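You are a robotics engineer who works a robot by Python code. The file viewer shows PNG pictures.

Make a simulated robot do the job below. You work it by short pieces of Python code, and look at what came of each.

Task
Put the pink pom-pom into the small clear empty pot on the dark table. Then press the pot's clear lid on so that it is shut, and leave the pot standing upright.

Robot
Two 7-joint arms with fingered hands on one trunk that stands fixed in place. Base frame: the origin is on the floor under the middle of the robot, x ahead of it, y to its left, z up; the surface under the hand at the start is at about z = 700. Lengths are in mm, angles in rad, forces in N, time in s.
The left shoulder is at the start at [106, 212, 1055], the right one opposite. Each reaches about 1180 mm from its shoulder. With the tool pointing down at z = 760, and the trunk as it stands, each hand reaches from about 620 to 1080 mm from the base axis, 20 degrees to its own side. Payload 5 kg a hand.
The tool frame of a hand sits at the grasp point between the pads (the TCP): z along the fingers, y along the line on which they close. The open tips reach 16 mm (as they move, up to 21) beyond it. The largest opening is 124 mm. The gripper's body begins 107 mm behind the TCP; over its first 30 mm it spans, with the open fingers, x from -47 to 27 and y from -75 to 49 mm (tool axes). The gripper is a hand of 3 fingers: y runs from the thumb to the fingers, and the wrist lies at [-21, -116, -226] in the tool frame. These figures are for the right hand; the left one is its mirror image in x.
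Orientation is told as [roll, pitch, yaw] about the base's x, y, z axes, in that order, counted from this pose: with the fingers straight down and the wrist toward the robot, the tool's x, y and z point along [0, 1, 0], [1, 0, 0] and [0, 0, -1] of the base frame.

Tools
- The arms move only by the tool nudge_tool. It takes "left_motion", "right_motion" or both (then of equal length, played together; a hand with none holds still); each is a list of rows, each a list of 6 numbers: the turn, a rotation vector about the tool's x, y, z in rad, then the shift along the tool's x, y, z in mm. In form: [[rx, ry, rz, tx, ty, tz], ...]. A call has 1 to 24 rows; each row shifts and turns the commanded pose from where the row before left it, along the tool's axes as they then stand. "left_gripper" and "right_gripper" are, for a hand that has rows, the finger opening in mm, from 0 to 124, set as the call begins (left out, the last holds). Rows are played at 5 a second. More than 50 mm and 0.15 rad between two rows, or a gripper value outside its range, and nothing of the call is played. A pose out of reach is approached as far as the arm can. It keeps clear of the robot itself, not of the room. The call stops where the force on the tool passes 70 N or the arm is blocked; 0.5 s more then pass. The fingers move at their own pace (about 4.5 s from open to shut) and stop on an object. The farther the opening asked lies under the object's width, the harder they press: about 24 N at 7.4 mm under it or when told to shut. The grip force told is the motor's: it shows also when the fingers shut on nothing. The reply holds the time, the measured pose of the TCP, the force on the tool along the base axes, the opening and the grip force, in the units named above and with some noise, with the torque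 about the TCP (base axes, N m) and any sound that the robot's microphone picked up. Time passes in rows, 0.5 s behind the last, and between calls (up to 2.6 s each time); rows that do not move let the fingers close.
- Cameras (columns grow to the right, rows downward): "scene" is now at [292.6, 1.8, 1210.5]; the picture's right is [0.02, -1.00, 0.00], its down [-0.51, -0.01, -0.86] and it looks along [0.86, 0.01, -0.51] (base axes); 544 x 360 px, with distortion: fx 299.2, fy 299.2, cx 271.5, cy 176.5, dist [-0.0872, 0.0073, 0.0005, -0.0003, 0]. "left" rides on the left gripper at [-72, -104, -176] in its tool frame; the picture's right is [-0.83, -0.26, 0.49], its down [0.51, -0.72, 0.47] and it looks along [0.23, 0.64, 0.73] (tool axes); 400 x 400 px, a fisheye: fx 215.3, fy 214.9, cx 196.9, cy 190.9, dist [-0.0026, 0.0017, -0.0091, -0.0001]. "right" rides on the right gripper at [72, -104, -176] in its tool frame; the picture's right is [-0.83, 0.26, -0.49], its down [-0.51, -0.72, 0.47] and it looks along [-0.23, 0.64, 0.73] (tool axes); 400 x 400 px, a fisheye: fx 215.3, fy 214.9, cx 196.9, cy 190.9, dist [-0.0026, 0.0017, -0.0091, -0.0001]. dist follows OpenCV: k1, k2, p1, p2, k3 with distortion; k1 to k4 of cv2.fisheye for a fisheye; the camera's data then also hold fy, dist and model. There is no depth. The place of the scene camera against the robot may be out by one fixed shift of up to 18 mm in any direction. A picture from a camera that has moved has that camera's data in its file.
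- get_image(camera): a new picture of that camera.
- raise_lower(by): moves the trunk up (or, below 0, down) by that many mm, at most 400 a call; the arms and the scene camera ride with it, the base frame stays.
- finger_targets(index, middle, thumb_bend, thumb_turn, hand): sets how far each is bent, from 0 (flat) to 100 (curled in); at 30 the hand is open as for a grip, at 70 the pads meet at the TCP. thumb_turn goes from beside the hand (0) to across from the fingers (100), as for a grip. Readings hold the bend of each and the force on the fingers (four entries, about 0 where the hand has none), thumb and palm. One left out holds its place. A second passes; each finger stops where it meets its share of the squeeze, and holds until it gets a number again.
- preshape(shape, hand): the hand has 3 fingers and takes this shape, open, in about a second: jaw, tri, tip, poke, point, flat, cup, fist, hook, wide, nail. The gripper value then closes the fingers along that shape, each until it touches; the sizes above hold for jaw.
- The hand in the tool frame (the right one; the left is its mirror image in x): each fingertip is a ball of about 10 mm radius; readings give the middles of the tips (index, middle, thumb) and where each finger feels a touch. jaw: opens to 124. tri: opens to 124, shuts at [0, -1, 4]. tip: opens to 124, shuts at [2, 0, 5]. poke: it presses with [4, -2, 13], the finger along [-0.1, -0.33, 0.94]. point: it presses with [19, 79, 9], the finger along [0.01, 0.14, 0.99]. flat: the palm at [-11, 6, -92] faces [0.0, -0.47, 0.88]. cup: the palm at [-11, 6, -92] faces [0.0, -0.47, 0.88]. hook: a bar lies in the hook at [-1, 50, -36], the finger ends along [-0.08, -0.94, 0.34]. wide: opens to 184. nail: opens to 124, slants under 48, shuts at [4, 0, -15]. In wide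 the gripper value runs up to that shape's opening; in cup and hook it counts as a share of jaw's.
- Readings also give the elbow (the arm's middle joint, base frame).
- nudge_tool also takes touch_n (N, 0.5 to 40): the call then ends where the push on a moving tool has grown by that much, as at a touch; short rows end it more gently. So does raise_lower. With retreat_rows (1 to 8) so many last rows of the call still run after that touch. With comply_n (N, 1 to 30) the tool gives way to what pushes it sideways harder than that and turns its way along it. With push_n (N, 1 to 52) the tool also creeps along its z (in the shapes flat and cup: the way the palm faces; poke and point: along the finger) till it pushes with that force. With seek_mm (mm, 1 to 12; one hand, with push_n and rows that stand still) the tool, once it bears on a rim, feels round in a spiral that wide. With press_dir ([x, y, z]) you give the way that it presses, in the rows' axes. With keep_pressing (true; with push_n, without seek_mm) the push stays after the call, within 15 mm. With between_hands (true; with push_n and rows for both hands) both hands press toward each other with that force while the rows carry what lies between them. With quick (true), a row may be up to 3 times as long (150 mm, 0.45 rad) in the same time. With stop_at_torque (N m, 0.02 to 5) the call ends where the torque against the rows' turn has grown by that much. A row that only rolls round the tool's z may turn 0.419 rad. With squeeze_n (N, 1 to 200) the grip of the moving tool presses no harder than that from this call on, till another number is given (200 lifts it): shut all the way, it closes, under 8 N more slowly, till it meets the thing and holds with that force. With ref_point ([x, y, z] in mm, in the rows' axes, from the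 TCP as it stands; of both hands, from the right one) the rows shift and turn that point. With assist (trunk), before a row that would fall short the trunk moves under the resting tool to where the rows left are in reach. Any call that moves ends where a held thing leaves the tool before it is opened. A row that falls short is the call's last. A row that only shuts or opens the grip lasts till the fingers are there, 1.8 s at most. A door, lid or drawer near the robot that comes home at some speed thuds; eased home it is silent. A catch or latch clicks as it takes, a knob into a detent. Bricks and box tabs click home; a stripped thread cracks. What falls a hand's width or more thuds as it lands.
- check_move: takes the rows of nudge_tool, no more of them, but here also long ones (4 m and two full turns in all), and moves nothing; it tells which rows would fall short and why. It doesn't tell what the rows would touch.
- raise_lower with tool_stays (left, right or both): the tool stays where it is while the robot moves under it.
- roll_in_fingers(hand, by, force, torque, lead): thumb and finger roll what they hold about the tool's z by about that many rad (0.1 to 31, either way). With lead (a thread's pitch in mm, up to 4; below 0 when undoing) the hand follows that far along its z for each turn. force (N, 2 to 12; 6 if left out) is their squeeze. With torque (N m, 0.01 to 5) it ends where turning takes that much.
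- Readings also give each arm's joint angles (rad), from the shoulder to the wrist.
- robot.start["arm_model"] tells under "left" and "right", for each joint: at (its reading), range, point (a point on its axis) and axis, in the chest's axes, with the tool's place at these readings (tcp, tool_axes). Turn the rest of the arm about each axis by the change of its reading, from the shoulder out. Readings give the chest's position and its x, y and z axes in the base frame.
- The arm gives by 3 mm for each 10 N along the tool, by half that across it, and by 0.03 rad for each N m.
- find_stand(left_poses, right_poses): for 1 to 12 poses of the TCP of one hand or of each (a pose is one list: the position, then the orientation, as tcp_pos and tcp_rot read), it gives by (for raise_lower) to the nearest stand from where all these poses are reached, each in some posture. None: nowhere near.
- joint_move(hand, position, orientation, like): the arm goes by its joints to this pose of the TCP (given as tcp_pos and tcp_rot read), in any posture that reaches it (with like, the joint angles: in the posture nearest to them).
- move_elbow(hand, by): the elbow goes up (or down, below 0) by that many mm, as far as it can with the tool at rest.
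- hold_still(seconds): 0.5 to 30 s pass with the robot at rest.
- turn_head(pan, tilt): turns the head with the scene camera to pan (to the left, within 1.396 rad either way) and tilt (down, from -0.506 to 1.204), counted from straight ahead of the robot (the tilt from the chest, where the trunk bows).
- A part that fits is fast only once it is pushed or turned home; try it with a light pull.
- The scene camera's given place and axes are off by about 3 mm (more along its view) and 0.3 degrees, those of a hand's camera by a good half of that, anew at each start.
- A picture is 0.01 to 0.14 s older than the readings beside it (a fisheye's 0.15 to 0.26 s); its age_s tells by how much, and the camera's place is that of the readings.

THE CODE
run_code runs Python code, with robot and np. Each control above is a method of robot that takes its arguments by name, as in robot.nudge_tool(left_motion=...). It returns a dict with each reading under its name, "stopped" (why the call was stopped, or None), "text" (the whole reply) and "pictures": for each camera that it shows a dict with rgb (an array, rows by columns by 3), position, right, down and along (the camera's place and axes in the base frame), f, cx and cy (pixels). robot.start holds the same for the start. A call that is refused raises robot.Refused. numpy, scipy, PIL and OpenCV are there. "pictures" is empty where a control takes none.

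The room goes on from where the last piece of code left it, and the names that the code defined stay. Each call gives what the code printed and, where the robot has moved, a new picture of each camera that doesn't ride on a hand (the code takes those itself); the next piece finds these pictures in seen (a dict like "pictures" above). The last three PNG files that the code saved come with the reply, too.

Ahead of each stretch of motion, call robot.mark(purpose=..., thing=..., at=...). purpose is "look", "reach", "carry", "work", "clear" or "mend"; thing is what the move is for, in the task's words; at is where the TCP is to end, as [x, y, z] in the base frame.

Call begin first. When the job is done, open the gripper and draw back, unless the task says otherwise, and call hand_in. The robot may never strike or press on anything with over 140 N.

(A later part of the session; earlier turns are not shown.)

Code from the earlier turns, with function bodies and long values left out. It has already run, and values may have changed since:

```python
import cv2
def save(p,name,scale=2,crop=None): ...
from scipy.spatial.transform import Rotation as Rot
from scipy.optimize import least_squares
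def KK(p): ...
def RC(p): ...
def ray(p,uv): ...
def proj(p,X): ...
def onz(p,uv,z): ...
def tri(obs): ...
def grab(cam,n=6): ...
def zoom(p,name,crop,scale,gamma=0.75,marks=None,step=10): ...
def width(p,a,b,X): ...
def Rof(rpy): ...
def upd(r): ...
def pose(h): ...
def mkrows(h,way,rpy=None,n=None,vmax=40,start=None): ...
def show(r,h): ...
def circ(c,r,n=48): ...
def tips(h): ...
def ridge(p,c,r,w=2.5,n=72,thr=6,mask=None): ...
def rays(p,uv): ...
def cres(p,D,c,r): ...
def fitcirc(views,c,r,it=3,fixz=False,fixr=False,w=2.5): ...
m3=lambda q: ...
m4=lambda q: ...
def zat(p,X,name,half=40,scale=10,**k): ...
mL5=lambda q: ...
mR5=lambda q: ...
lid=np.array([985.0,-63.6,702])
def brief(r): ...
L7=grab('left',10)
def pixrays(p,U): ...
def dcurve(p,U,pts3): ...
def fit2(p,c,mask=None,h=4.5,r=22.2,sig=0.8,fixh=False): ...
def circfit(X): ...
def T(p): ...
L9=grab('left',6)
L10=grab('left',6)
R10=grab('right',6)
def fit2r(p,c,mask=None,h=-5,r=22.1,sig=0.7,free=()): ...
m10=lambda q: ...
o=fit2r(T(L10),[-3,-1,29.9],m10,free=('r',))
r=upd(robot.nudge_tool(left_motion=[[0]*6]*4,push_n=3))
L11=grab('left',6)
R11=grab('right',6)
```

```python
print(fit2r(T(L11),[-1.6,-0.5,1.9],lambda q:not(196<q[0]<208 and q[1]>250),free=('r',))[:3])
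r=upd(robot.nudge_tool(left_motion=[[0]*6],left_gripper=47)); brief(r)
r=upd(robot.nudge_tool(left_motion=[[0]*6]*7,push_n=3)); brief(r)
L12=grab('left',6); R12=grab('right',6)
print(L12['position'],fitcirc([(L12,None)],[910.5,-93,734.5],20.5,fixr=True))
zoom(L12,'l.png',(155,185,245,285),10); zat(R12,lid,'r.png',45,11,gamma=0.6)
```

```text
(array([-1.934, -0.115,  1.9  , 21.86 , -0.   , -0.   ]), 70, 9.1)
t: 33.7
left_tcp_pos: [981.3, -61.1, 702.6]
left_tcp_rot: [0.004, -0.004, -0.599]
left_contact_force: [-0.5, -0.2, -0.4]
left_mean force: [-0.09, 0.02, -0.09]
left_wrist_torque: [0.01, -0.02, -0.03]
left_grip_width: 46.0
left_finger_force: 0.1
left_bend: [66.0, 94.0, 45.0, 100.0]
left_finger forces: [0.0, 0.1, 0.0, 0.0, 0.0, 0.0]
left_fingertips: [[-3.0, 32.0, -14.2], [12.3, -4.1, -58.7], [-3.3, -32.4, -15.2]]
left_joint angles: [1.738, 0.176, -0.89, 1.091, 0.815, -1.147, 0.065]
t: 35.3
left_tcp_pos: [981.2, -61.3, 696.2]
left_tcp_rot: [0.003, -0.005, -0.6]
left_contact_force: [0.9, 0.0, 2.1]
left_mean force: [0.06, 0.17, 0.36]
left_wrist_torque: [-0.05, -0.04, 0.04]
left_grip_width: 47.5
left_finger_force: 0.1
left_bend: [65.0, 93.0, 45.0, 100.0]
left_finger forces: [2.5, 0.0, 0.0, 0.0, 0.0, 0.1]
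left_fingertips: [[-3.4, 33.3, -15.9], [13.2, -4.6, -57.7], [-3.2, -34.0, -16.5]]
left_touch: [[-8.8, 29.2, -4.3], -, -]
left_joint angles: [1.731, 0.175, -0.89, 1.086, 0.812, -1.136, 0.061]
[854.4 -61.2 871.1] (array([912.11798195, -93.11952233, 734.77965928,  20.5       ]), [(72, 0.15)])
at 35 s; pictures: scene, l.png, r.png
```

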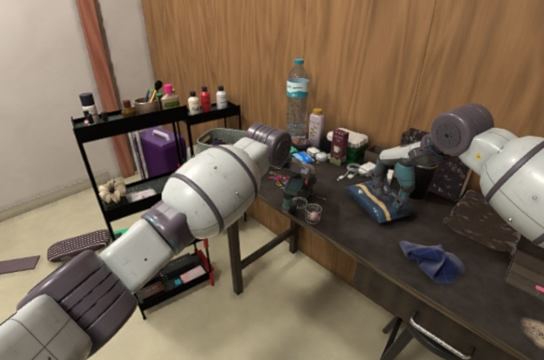

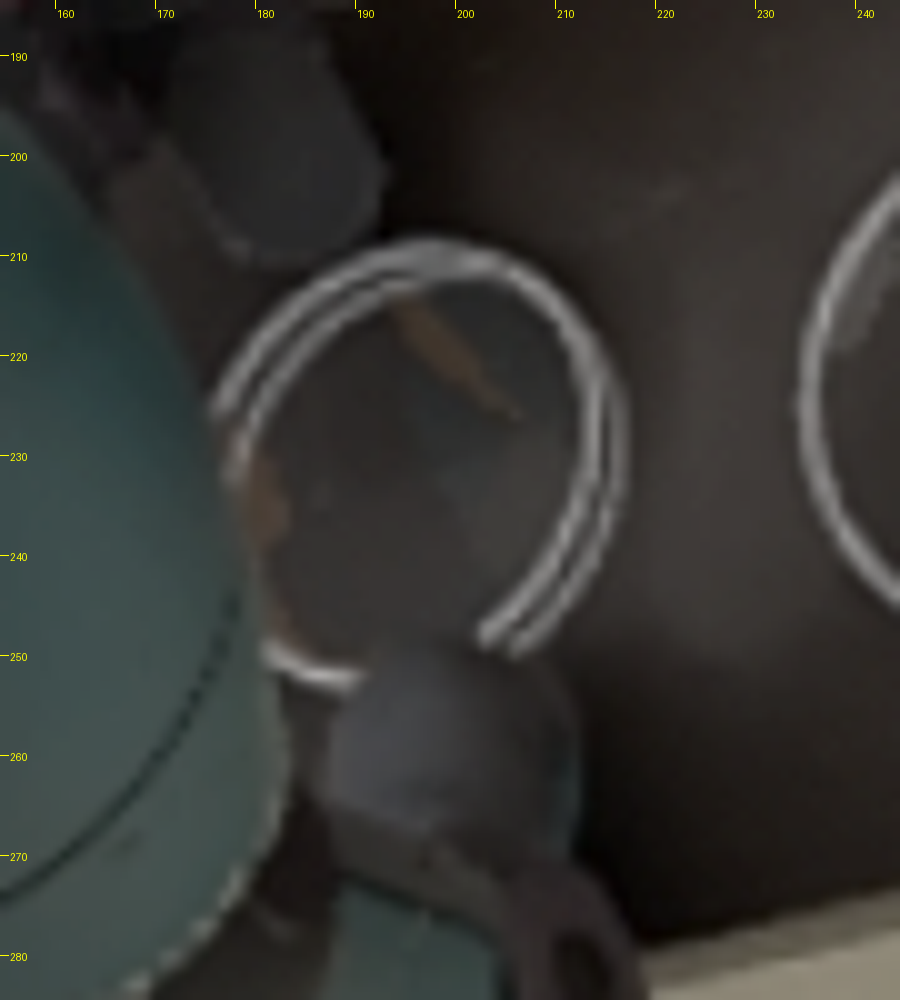

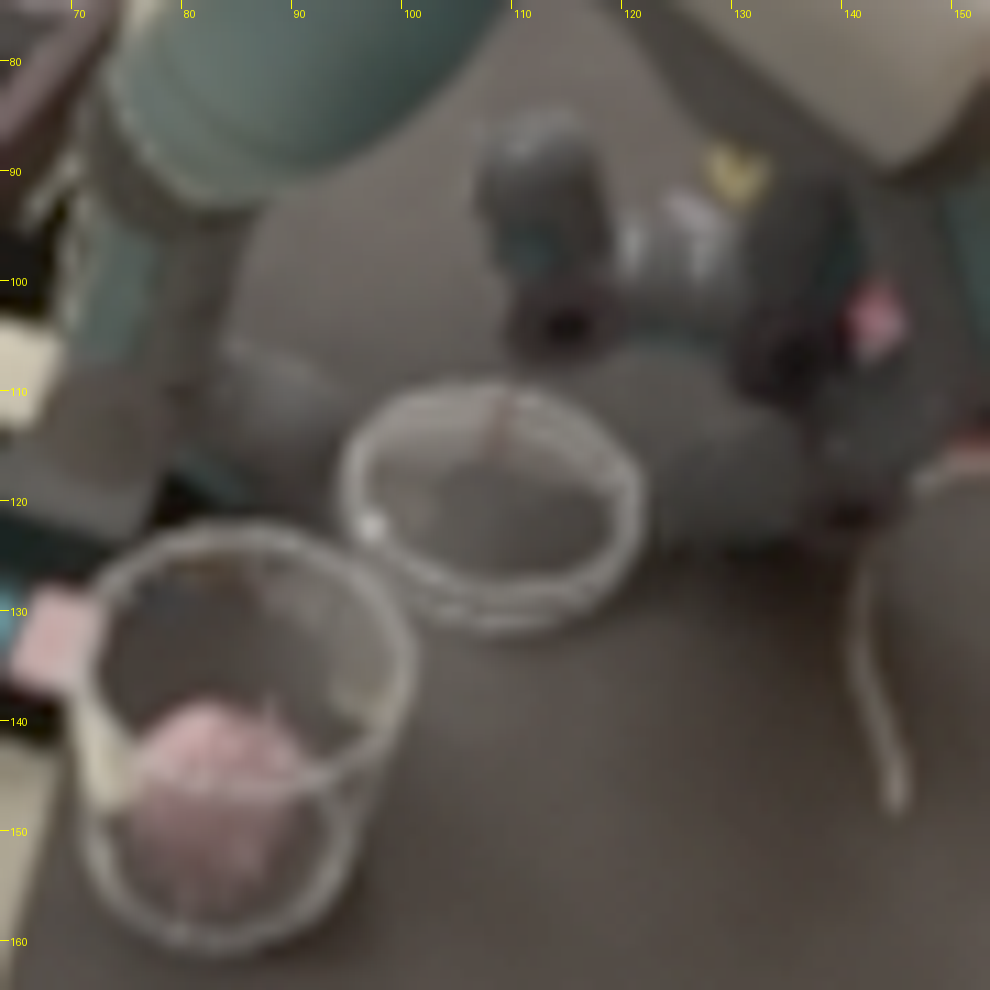

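```python
r=upd(robot.nudge_tool(left_motion=[[0,0,0,1.7,0,0]]+[[0]*6]*6,left_gripper=0,squeeze_n=5,push_n=3)); brief(r)
```

```text
t: 36.9
left_tcp_pos: [981.9, -59.8, 696.6]
left_tcp_rot: [0.004, -0.002, -0.601]
left_contact_force: [-0.2, 0.1, 2.3]
left_mean force: [0.16, -0.51, 3.1]
left_wrist_torque: [0.0, -0.06, -0.04]
left_grip_width: 38.3
left_finger_force: 4.5
left_bend: [70.0, 98.0, 50.0, 100.0]
left_finger forces: [5.2, 0.0, 0.0, 0.0, 4.7, 0.0]
left_fingertips: [[-4.6, 29.0, -15.0], [13.2, -4.5, -67.3], [-3.2, -30.1, -17.0]]
left_touch: [[-3.9, 22.9, -9.9], -, [-2.7, -21.9, -9.6]]
left_joint angles: [1.733, 0.176, -0.89, 1.084, 0.813, -1.138, 0.058]
at 37 s; pictures: scene
```

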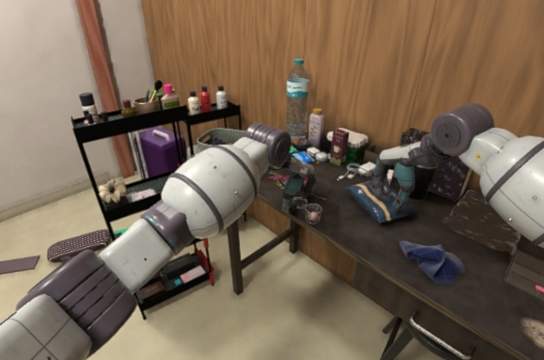

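```python
L13=grab('left',8); R13=grab('right',8)
print(L13['position'],fitcirc([(L13,None)],[910.5,-93,734.5],20.5,fixr=True))
zoom(L13,'l.png',(155,185,245,285),10); zat(R13,lid,'r.png',45,11,gamma=0.6)
```

```text
[854.2 -59.6 871.3] (array([911.08241346, -92.98298389, 735.21943709,  20.5       ]), [(72, 0.14)])
at 37 s; pictures: l.png, r.png
```

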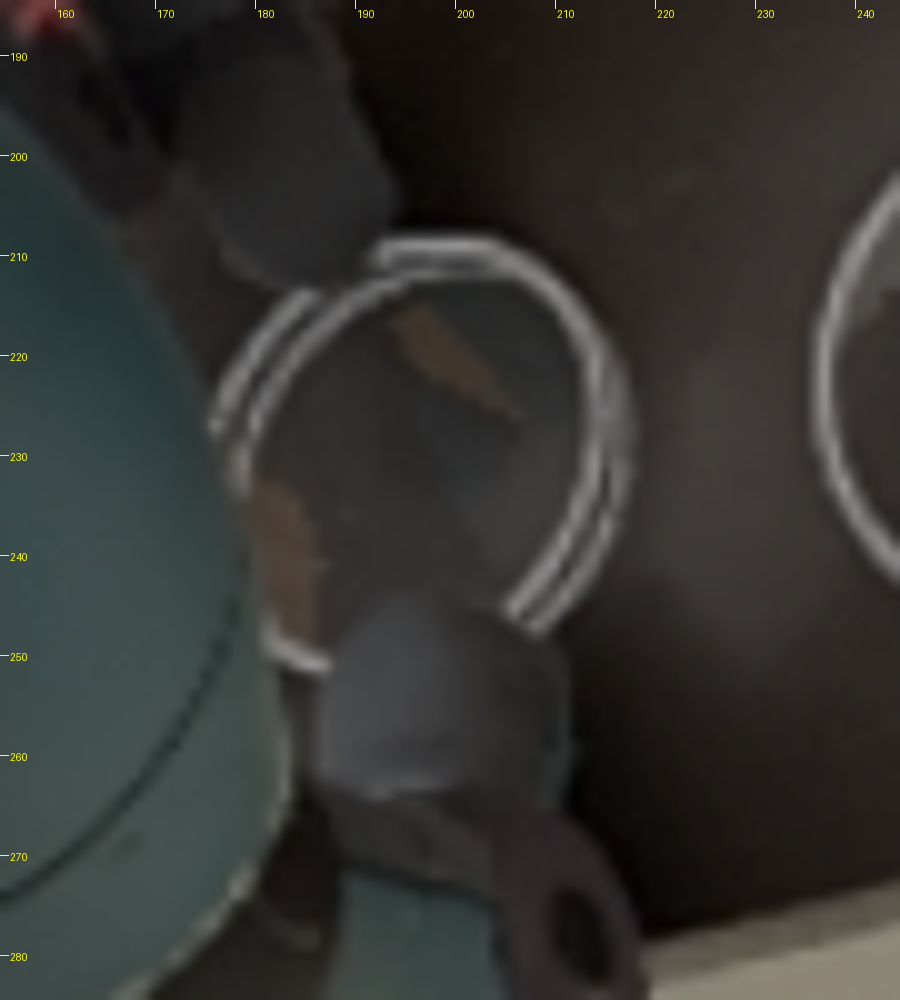

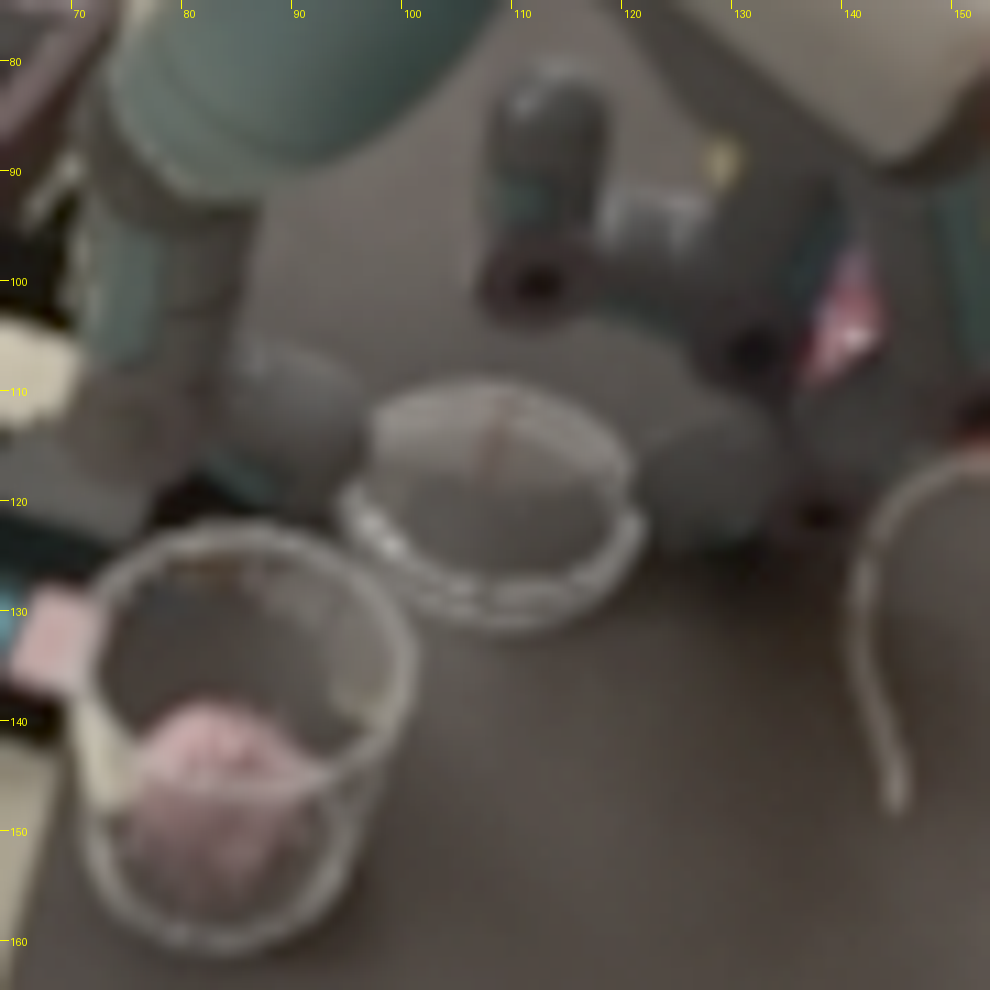

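```python
robot.mark(purpose='carry',thing="pot's clear lid",at=[913,-90,738])
r=upd(robot.nudge_tool(left_motion=[[0,0,0,0,0,-4],[0,0,0,0,0,-8]])); brief(r)
L14a=grab('left',6)
```

```text
t: 37.8
left_tcp_pos: [983.4, -58.9, 706.7]
left_tcp_rot: [0.003, -0.003, -0.599]
left_contact_force: [-0.1, -0.5, -0.3]
left_wrist_torque: [-0.02, 0.0, -0.01]
left_grip_width: 35.6
left_finger_force: 5.1
left_bend: [71.0, 99.0, 50.0, 100.0]
left_finger forces: [0.0, 0.1, 0.0, 0.0, 0.0, 0.0]
left_fingertips: [[-5.4, 26.2, -14.8], [12.1, -2.4, -68.1], [-4.4, -28.3, -16.1]]
left_joint angles: [1.742, 0.176, -0.885, 1.089, 0.817, -1.152, 0.059]
at 39 s; pictures: scene
```

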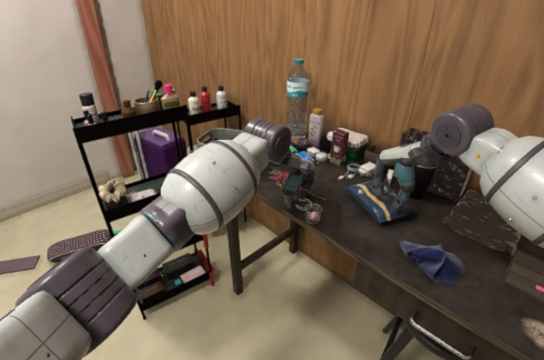

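```python
L14=grab('left',8); R14=grab('right',8)
print(L14['position'],fitcirc([(L14,None)],[910.5,-93,734.5],20.5,fixr=True))
zoom(L14a,'la.png',(155,185,245,285),10);zoom(L14,'l.png',(155,185,245,285),10); zat(R14,lid,'r.png',45,11,gamma=0.6)
```

```text
[854.7 -59.2 881.3] (array([910.71449078, -92.54911731, 734.14702154,  20.5       ]), [(72, 0.14)])
at 39 s; pictures: la.png, l.png, r.png
```

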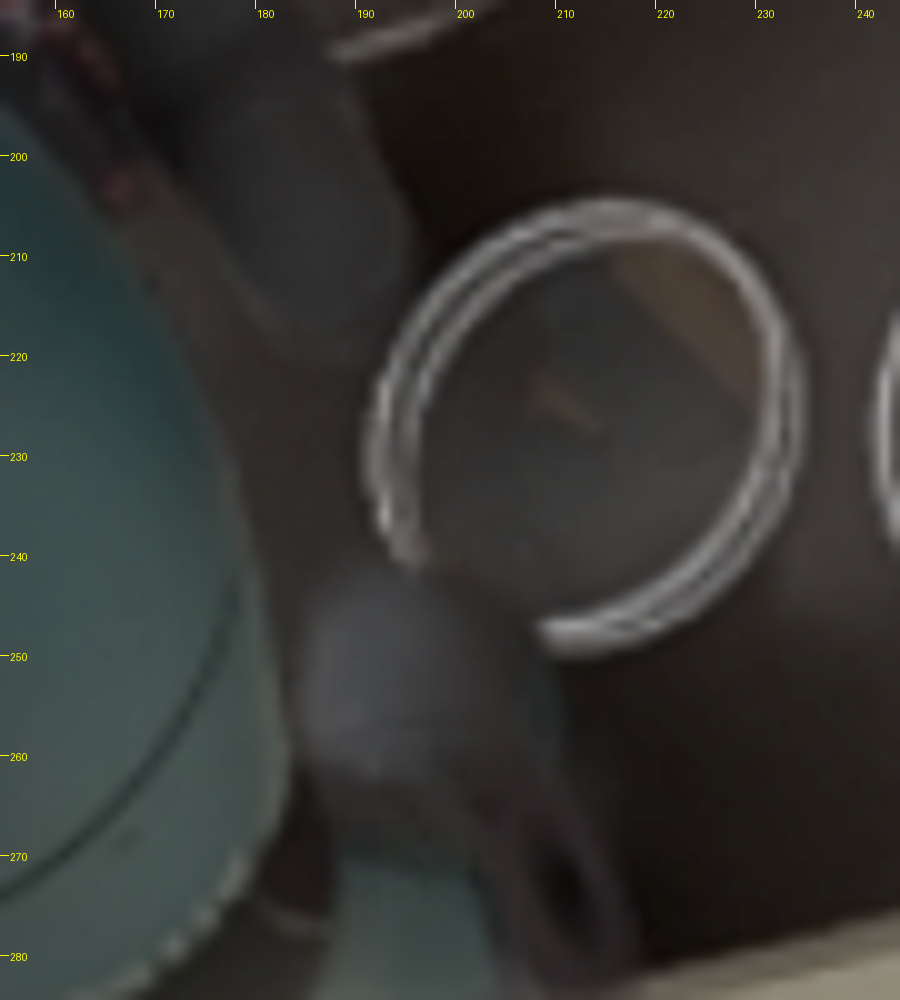

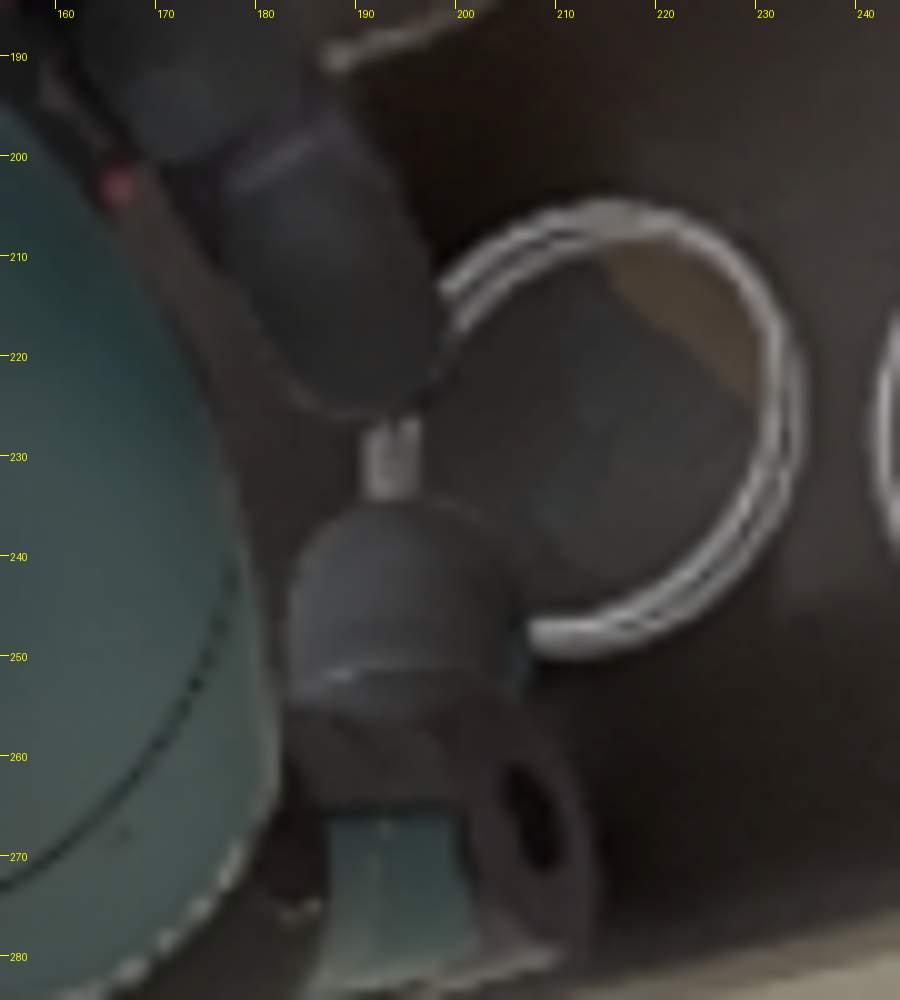

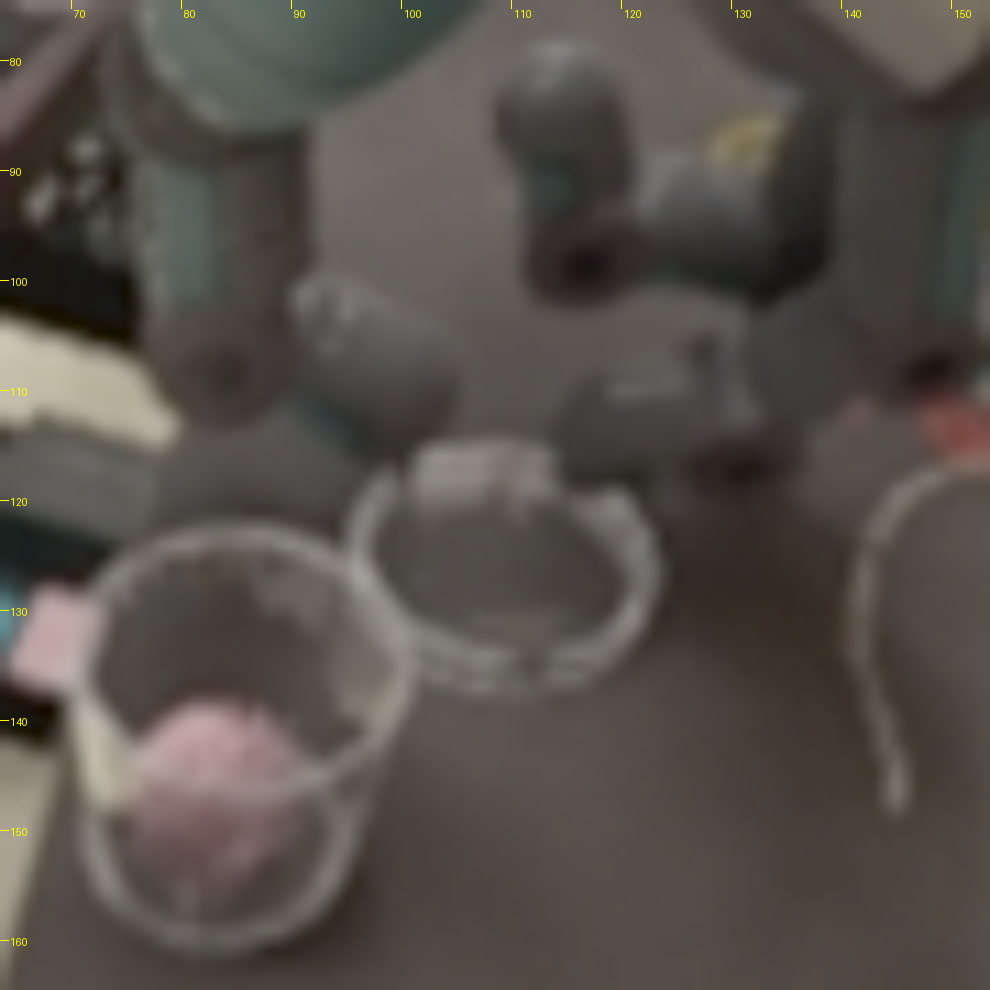

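```python
def camh(p):
    x,e=fitcirc([(p,None)],[911,-93,734.8],20.5,fixr=True); return p['position'][2]-x[2]
print([round(camh(p),2) for p in (L11,L12,L13,L14a,L14)])
zt=-4.3+camh(L14)-camh(L12); print(zt)
mm=lambda q: not(q[0]<210 and q[1]>238)
o=fit2r(T(L14a),[-17,4,zt],mm,free=('r',)); print(o[:3])
o=fit2r(T(L14a),[-17,4,zt],mm,r=21.87,free=('z',)); print(o[:3])
print(fit2r(T(L13),[-3,0,-4.3],lambda q:q[0]>180 and q[1]<244 and not(183<q[0]<194 and q[1]<216),free=('r',))[:3])
print(fit2r(T(L12),[-3,0,-4.3],lambda q:q[0]>180 and q[1]<246,free=('r',))[:3])
p,R=pose('left'); print(p+R@o[0][:3])
```

```text
[np.float64(143.03), np.float64(136.34), np.float64(136.08), np.float64(147.18), np.float64(147.15)]
6.511934266486435
(array([-17.306,   1.343,   6.512,  22.044,   0.   ,  -0.   ]), 68, 9.1)
(array([-17.76 ,   0.464,   5.022,  21.868,   0.   ,  -0.   ]), 68, 9.0)
(array([-2.713,  0.648, -4.3  , 21.902,  0.   , -0.   ]), 72, 9.1)
(array([-1.911,  0.144, -4.3  , 21.935,  0.   , -0.   ]), 72, 8.3)
[973.7909429  -73.82566662 701.62615752]
at 39 s; pictures: none, as the robot has not moved
```

```python
robot.mark(purpose='mend',thing="pot's clear lid",at=[976,-71,698.5])
r=upd(robot.nudge_tool(left_motion=[[0,0,0,-2.25,0.15,0]]*6+[[0,0,0,0,0,1.5],[0,0,0,0,0,3.5],[0,0,0,0,0,3.3]],left_gripper=47)); brief(r)
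L15=grab('left',6); R15=grab('right',6)
h=camh(L15)-136.25; print('nail height',h)
print(fit2r(T(L15),[-3,0,-4.3+h],lambda q:q[0]>180 and q[1]<246,free=('r',))[:3])
zoom(L15,'l.png',(155,185,245,285),10); zat(R15,lid,'r.png',45,11,gamma=0.6)
```

```text
t: 41.3
left_tcp_pos: [975.6, -70.7, 695.9]
left_tcp_rot: [0.004, -0.002, -0.6]
left_contact_force: [-0.3, -0.2, -0.3]
left_wrist_torque: [0.0, 0.0, 0.02]
left_grip_width: 48.1
left_finger_force: 0.1
left_bend: [64.0, 93.0, 45.0, 100.0]
left_finger forces: [0.0, 0.0, 0.1, 0.0, 0.0, 0.1]
left_fingertips: [[-2.9, 34.1, -15.3], [13.2, -4.2, -56.7], [-2.9, -33.8, -15.6]]
left_joint angles: [1.726, 0.168, -0.89, 1.103, 0.798, -1.148, 0.08]
nail height 3.7033451829657906
(array([-4.16 ,  0.923, -0.597, 21.981,  0.   , -0.   ]), 71, 9.0)
at 41 s; pictures: scene, l.png, r.png
```

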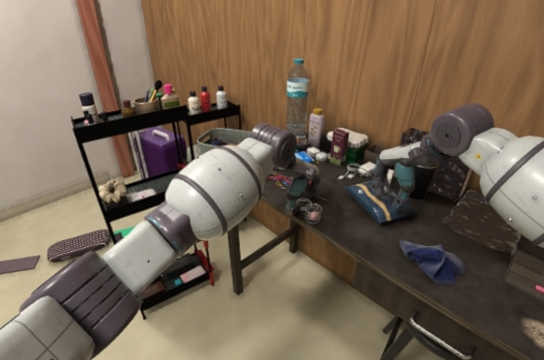

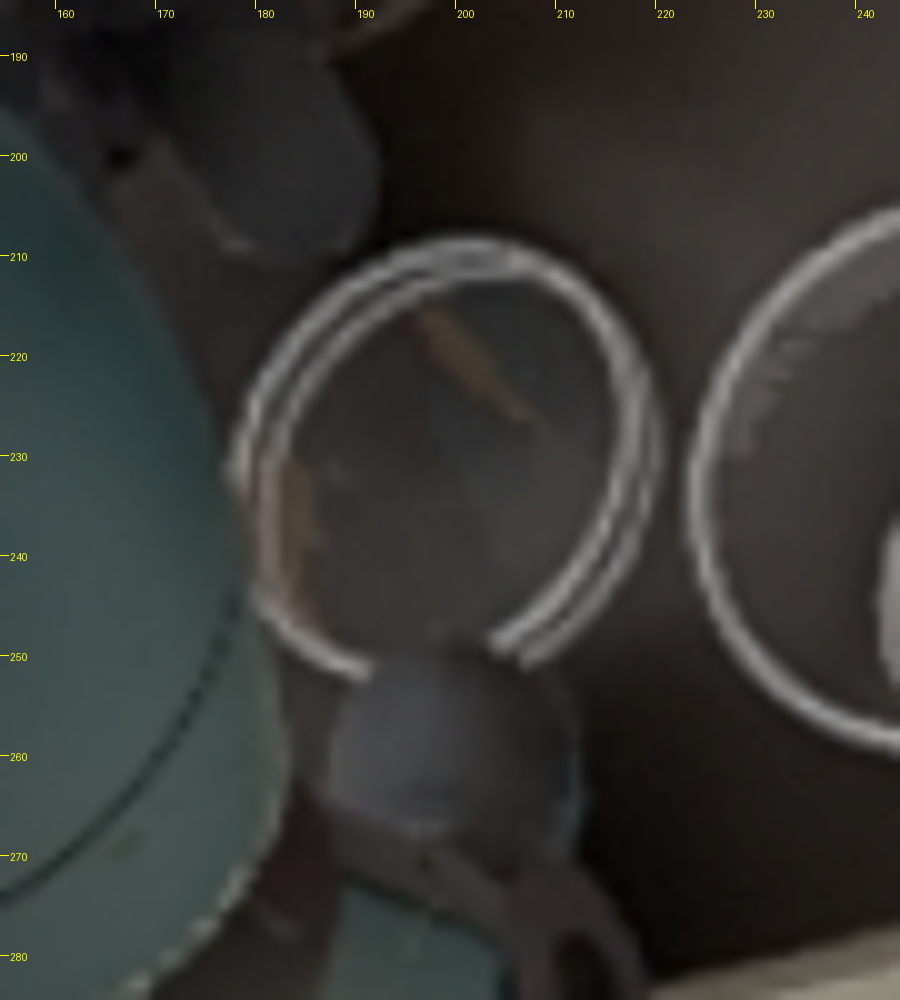

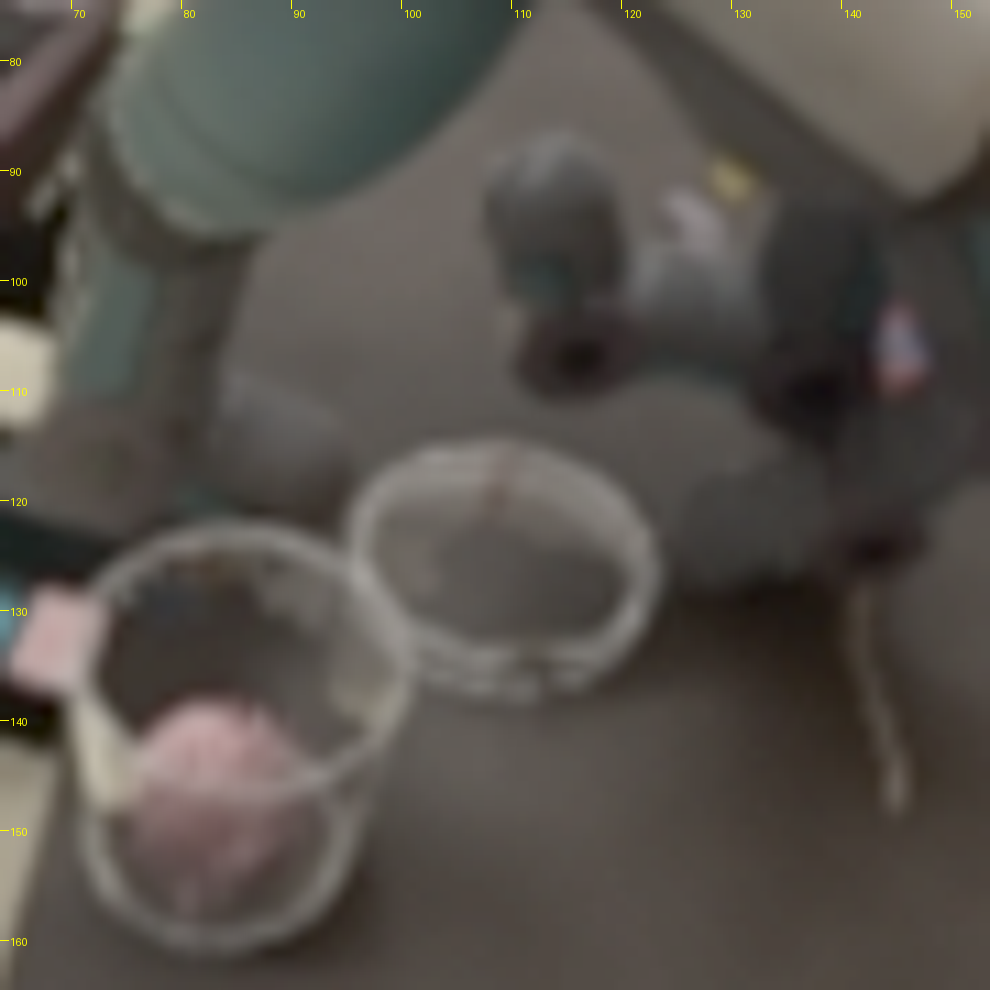

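```python
L15=grab('left',10); R15=grab('right',6)
h=camh(L15)-136.25; print('nail height',h,L15['position'])
print(fit2r(T(L15),[-3,0,-4.3+h],lambda q:q[0]>180 and q[1]<246,free=('r',))[:3])
print(fit2r(T(L15),[-3,0,-4.3+h],lambda q:q[0]>180 and q[1]<246,r=21.92,free=('z',))[:3])
# camera shift between pictures, from the table's texture and the things on it
def camshift(A,B,z=700.5,dbg=None):
    ga=cv2.cvtColor(A['rgb'],cv2.COLOR_RGB2GRAY); gb=cv2.cvtColor(B['rgb'],cv2.COLOR_RGB2GRAY)
    return ga,gb
save(L15,'l.png',2.5); save(L12,'l12.png',2.5)
```

```text
nail height 3.707487357029663 [847.9 -70.9 873. ]
(array([-4.158,  0.923, -0.593, 21.982,  0.   , -0.   ]), 72, 9.1)
(array([-4.409,  0.493, -1.28 , 21.916,  0.   , -0.   ]), 72, 9.0)
at 41 s; pictures: l.png, l12.png
```

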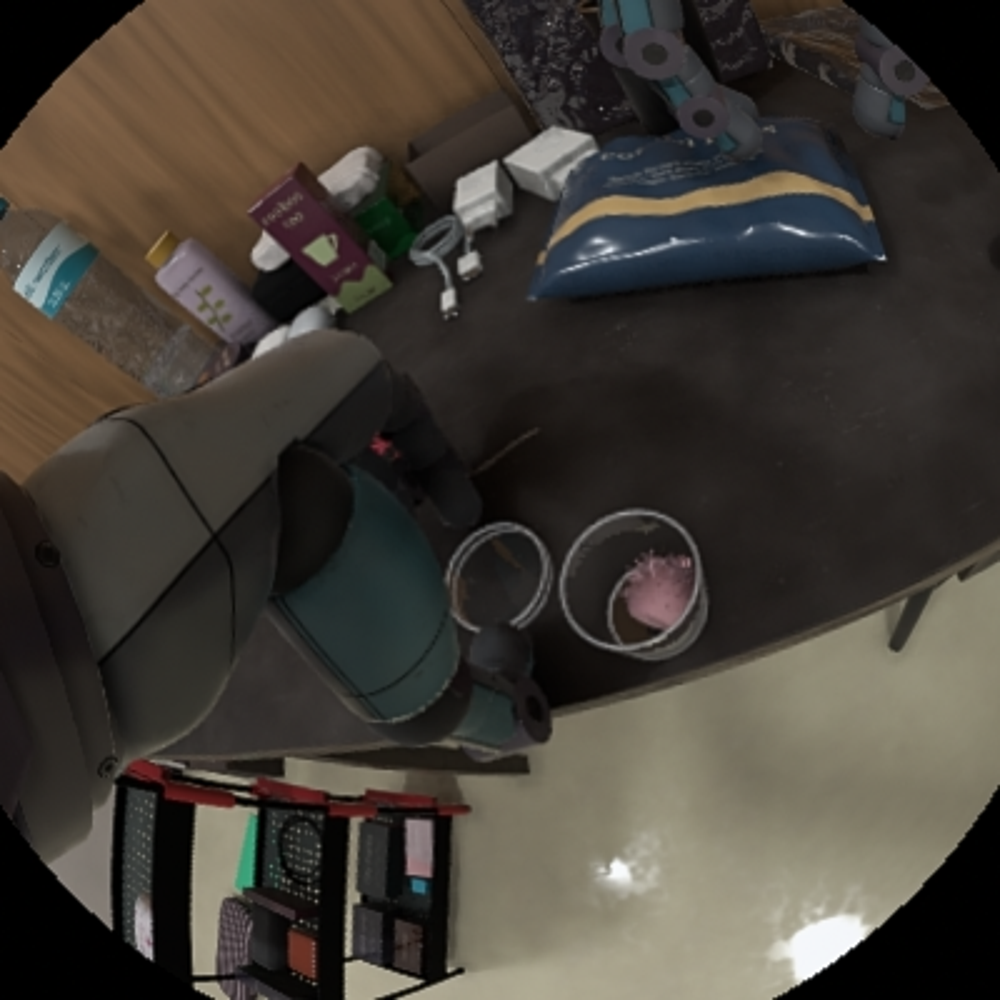

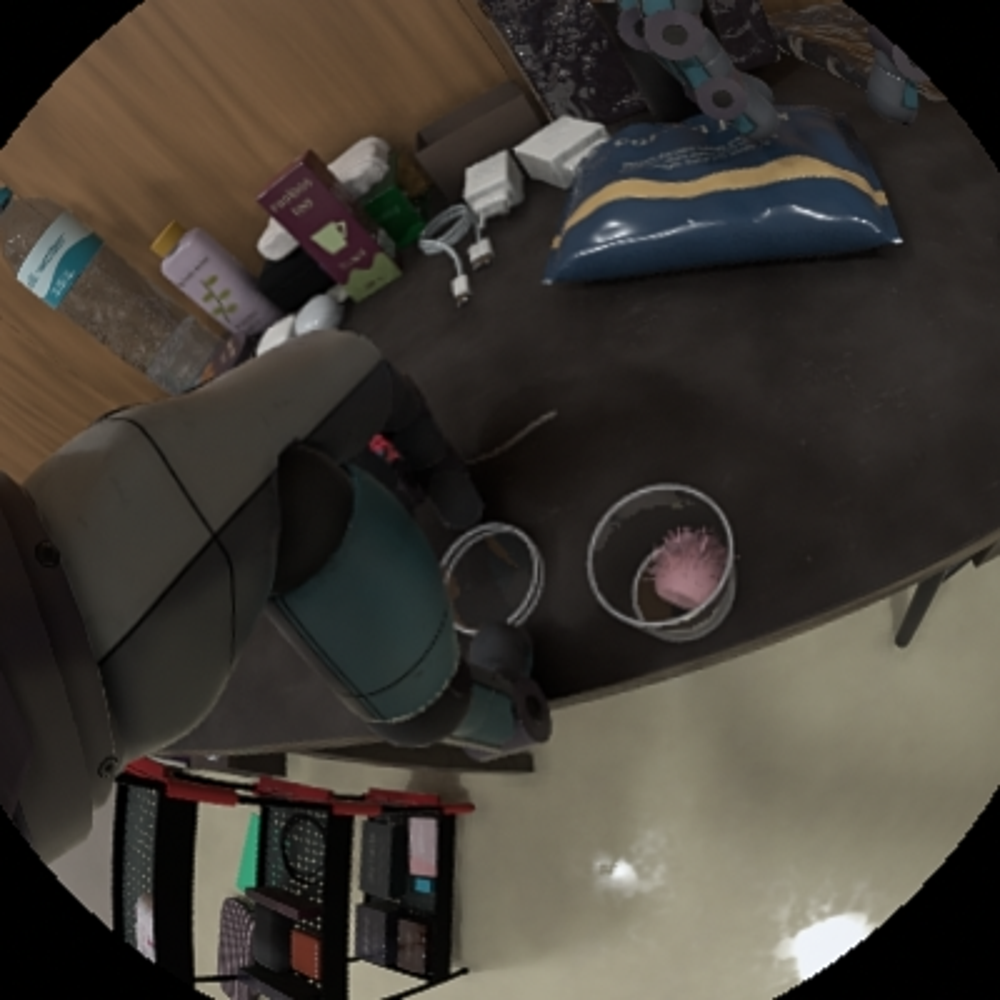

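```python
r=upd(robot.nudge_tool(left_motion=[[0,0,0,-0.3,0.4,0.6]]+[[0]*6]*6,left_gripper=0,squeeze_n=3)); brief(r)
L16=grab('left',6); R16=grab('right',6)
h=camh(L16)-136.25; print('nail height',h)
zoom(L16,'l.png',(155,185,245,285),10); zat(R16,lid,'r.png',45,11,gamma=0.6)
```

```text
t: 43.2
left_tcp_pos: [975.2, -72.2, 699.1]
left_tcp_rot: [0.004, -0.003, -0.6]
left_contact_force: [-0.2, 0.1, 3.7]
left_mean force: [-0.33, 0.43, 2.37]
left_wrist_torque: [-0.02, 0.03, 0.01]
left_grip_width: 37.7
left_finger_force: 3.0
left_bend: [70.0, 97.0, 50.0, 100.0]
left_finger forces: [3.0, 0.1, 0.0, 0.1, 3.6, 0.0]
left_fingertips: [[-3.5, 28.3, -14.7], [11.6, -4.3, -64.0], [-3.3, -29.9, -16.1]]
left_touch: [[-3.6, 22.2, -8.1], -, [-4.4, -23.5, -7.0]]
left_joint angles: [1.728, 0.166, -0.89, 1.103, 0.798, -1.15, 0.08]
nail height 2.4666351540709
at 43 s; pictures: scene, l.png, r.png
```

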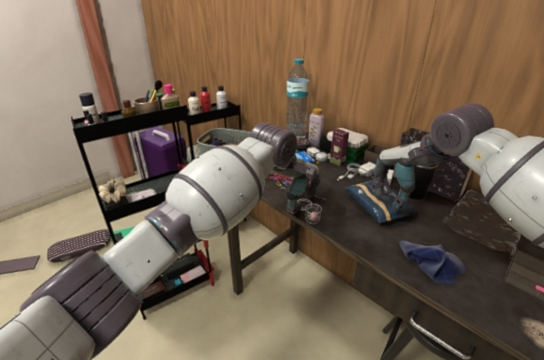

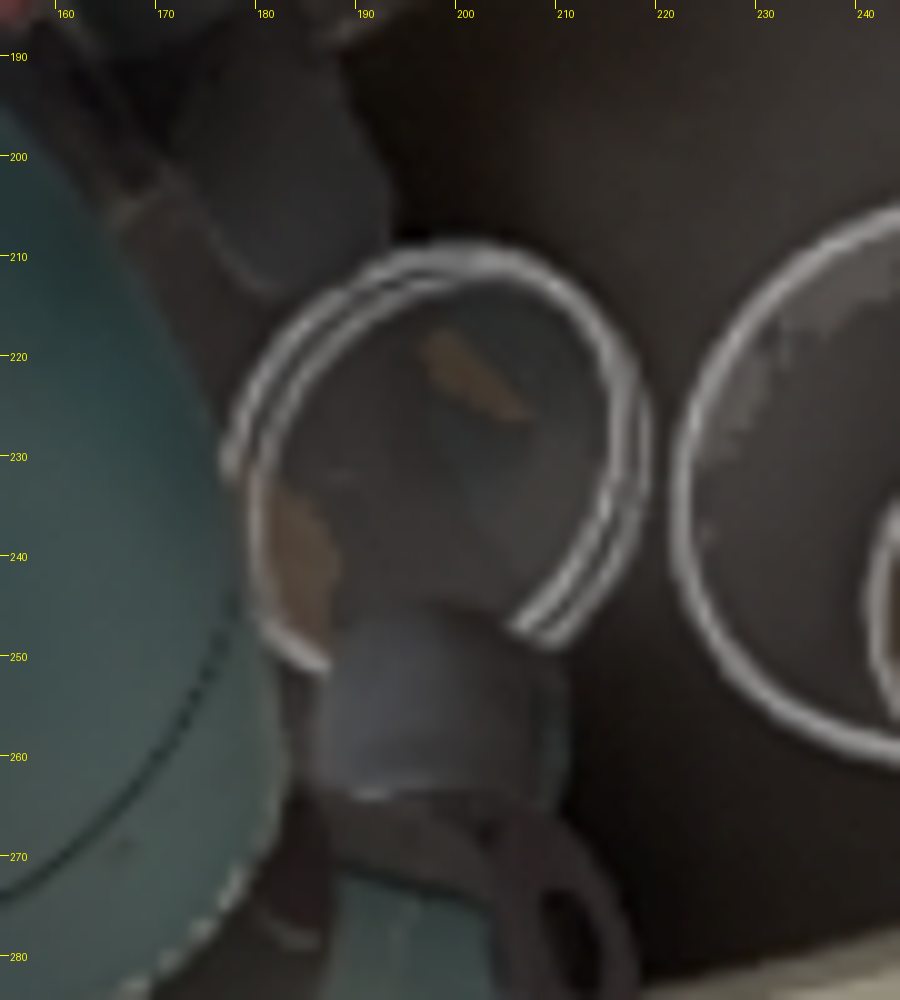

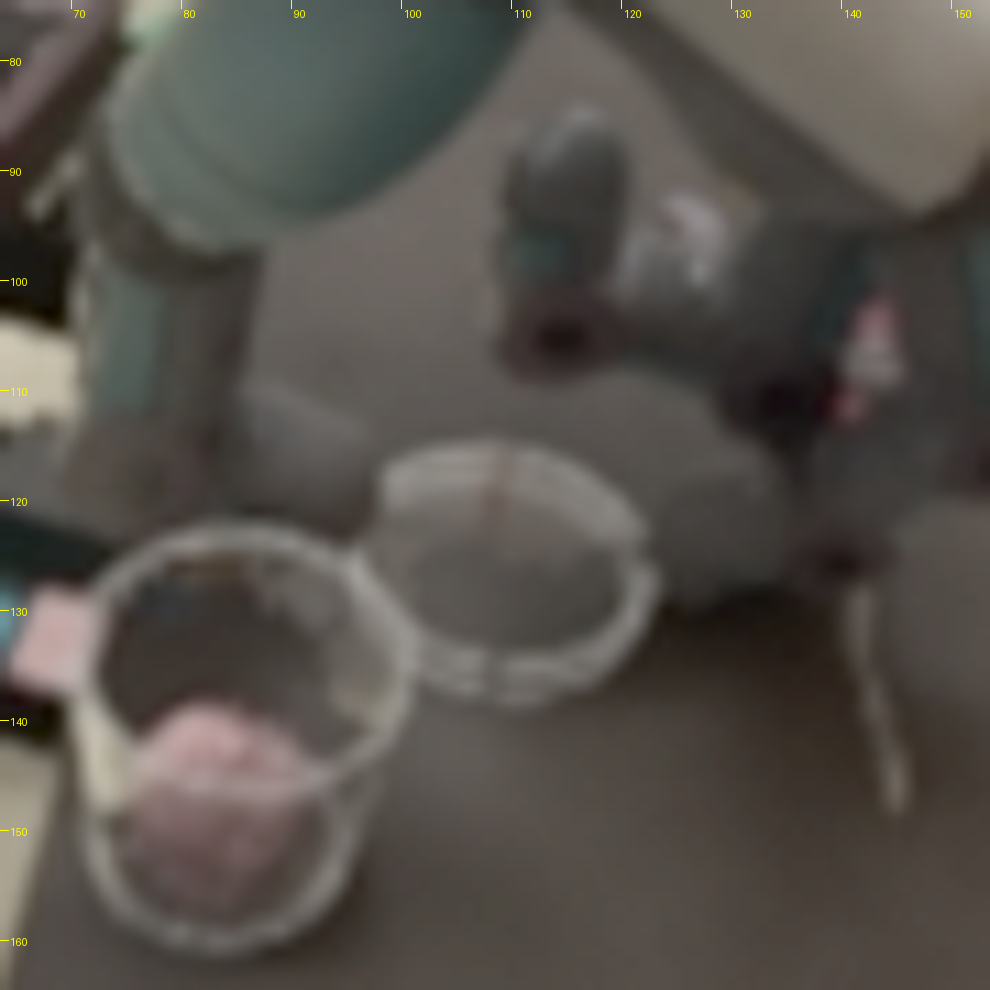

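```python
robot.mark(purpose='carry',thing="pot's clear lid",at=[913,-90,740])
r=upd(robot.nudge_tool(left_motion=[[0,0,0,0,0,-0.4]]*6+[[0]*6]*3)); brief(r)
L17=grab('left',6); R17=grab('right',6)
h=camh(L17)-136.25; print('nail height',h)
zoom(L17,'l.png',(155,185,245,285),10); zat(R17,lid,'r.png',45,11,gamma=0.6)
```

```text
t: 45.1
left_tcp_pos: [975.3, -70.6, 699.4]
left_tcp_rot: [0.004, -0.004, -0.598]
left_contact_force: [1.0, 0.0, 0.1]
left_mean force: [0.01, 0.09, 0.11]
left_wrist_torque: [-0.01, 0.01, -0.01]
left_grip_width: 37.0
left_finger_force: 2.6
left_bend: [70.0, 97.0, 50.0, 100.0]
left_finger forces: [2.1, 0.0, 0.1, 0.0, 2.0, 0.1]
left_fingertips: [[-3.5, 28.3, -14.7], [11.6, -4.3, -64.0], [-3.3, -29.9, -16.1]]
left_touch: [[-0.8, 22.3, -6.9], -, [-4.0, -22.8, -6.9]]
left_joint angles: [1.73, 0.168, -0.89, 1.107, 0.798, -1.154, 0.082]
nail height 4.141984429446438
at 45 s; pictures: scene, l.png, r.png
```

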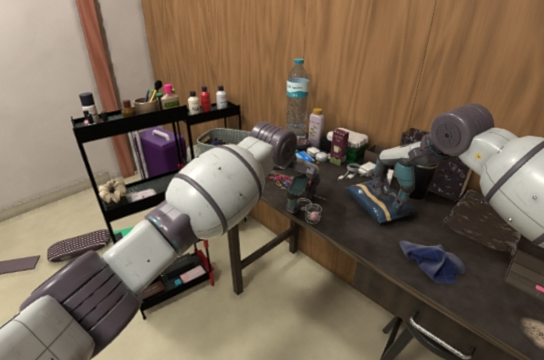

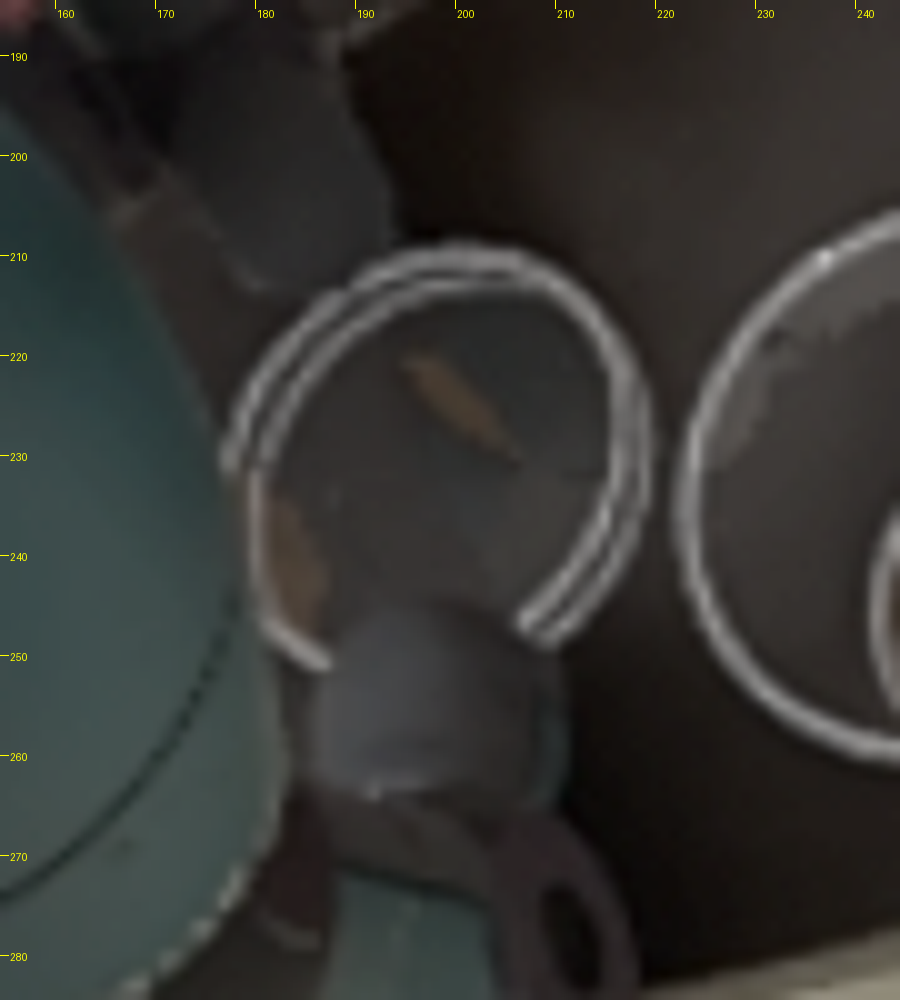

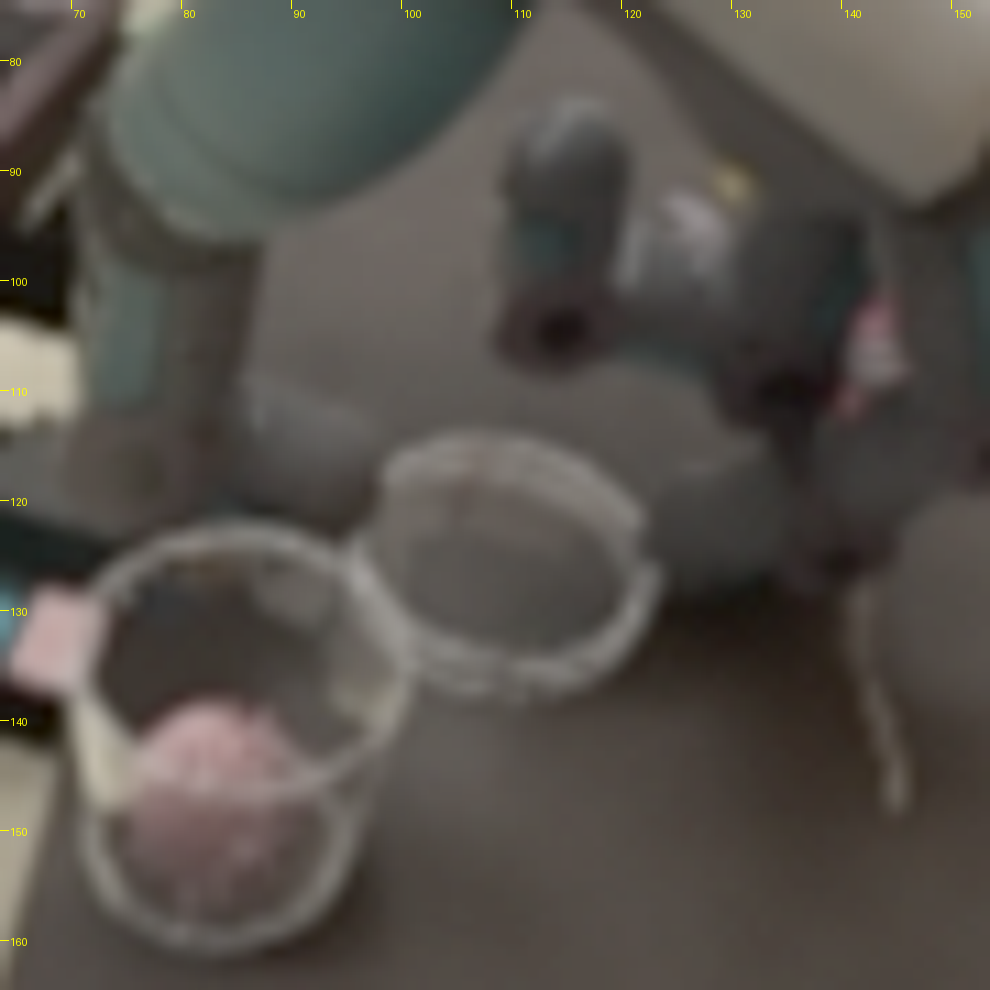

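```python
mh=lambda q:q[0]>180 and q[1]<244 and not(183<q[0]<194 and q[1]<216)
L17b=grab('left',6)
for p in (L16,L17,L17b): print(fit2r(T(p),[-3.5,0,-2],mh,r=21.92,free=('tilt',))[:3])
r=upd(robot.nudge_tool(left_motion=[[0,0,0,0,0,-1],[0,0,0,0,0,-2],[0,0,0,0,0,-3],[0,0,0,0,0,-2]])); brief(r)
L18=grab('left',6); R18=grab('right',6)
print(fit2r(T(L18),[-3.5,0,-2],mh,r=21.92,free=('tilt',))[:3])
zoom(L18,'l.png',(155,185,245,285),10); zat(R18,lid,'r.png',45,11,gamma=0.6)
```

```text
(array([-3.5600e+00,  5.9000e-02, -2.0010e+00,  2.1928e+01, -2.0000e-03,
       -6.0000e-03]), 75, 9.1)
(array([-3.58 , -0.062, -2.001, 21.926,  0.025,  0.027]), 72, 8.2)
(array([-3.58 , -0.062, -2.001, 21.927,  0.025,  0.027]), 75, 8.5)
t: 46.2
left_tcp_pos: [974.1, -71.3, 707.0]
left_tcp_rot: [0.003, -0.004, -0.6]
left_contact_force: [0.1, 0.1, -0.3]
left_wrist_torque: [0.02, 0.0, -0.02]
left_grip_width: 37.0
left_finger_force: 3.5
left_bend: [70.0, 97.0, 50.0, 100.0]
left_finger forces: [2.2, 0.0, 0.1, 0.1, 2.1, 0.0]
left_fingertips: [[-3.5, 28.3, -14.7], [11.6, -4.3, -64.0], [-3.3, -29.9, -16.1]]
left_touch: [[-0.8, 22.7, -7.2], -, [-3.8, -23.3, -6.8]]
left_joint angles: [1.735, 0.168, -0.887, 1.115, 0.798, -1.166, 0.086]
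(array([-3.561, -0.051, -2.001, 21.927,  0.024,  0.031]), 73, 8.5)
at 46 s; pictures: scene, l.png, r.png
```

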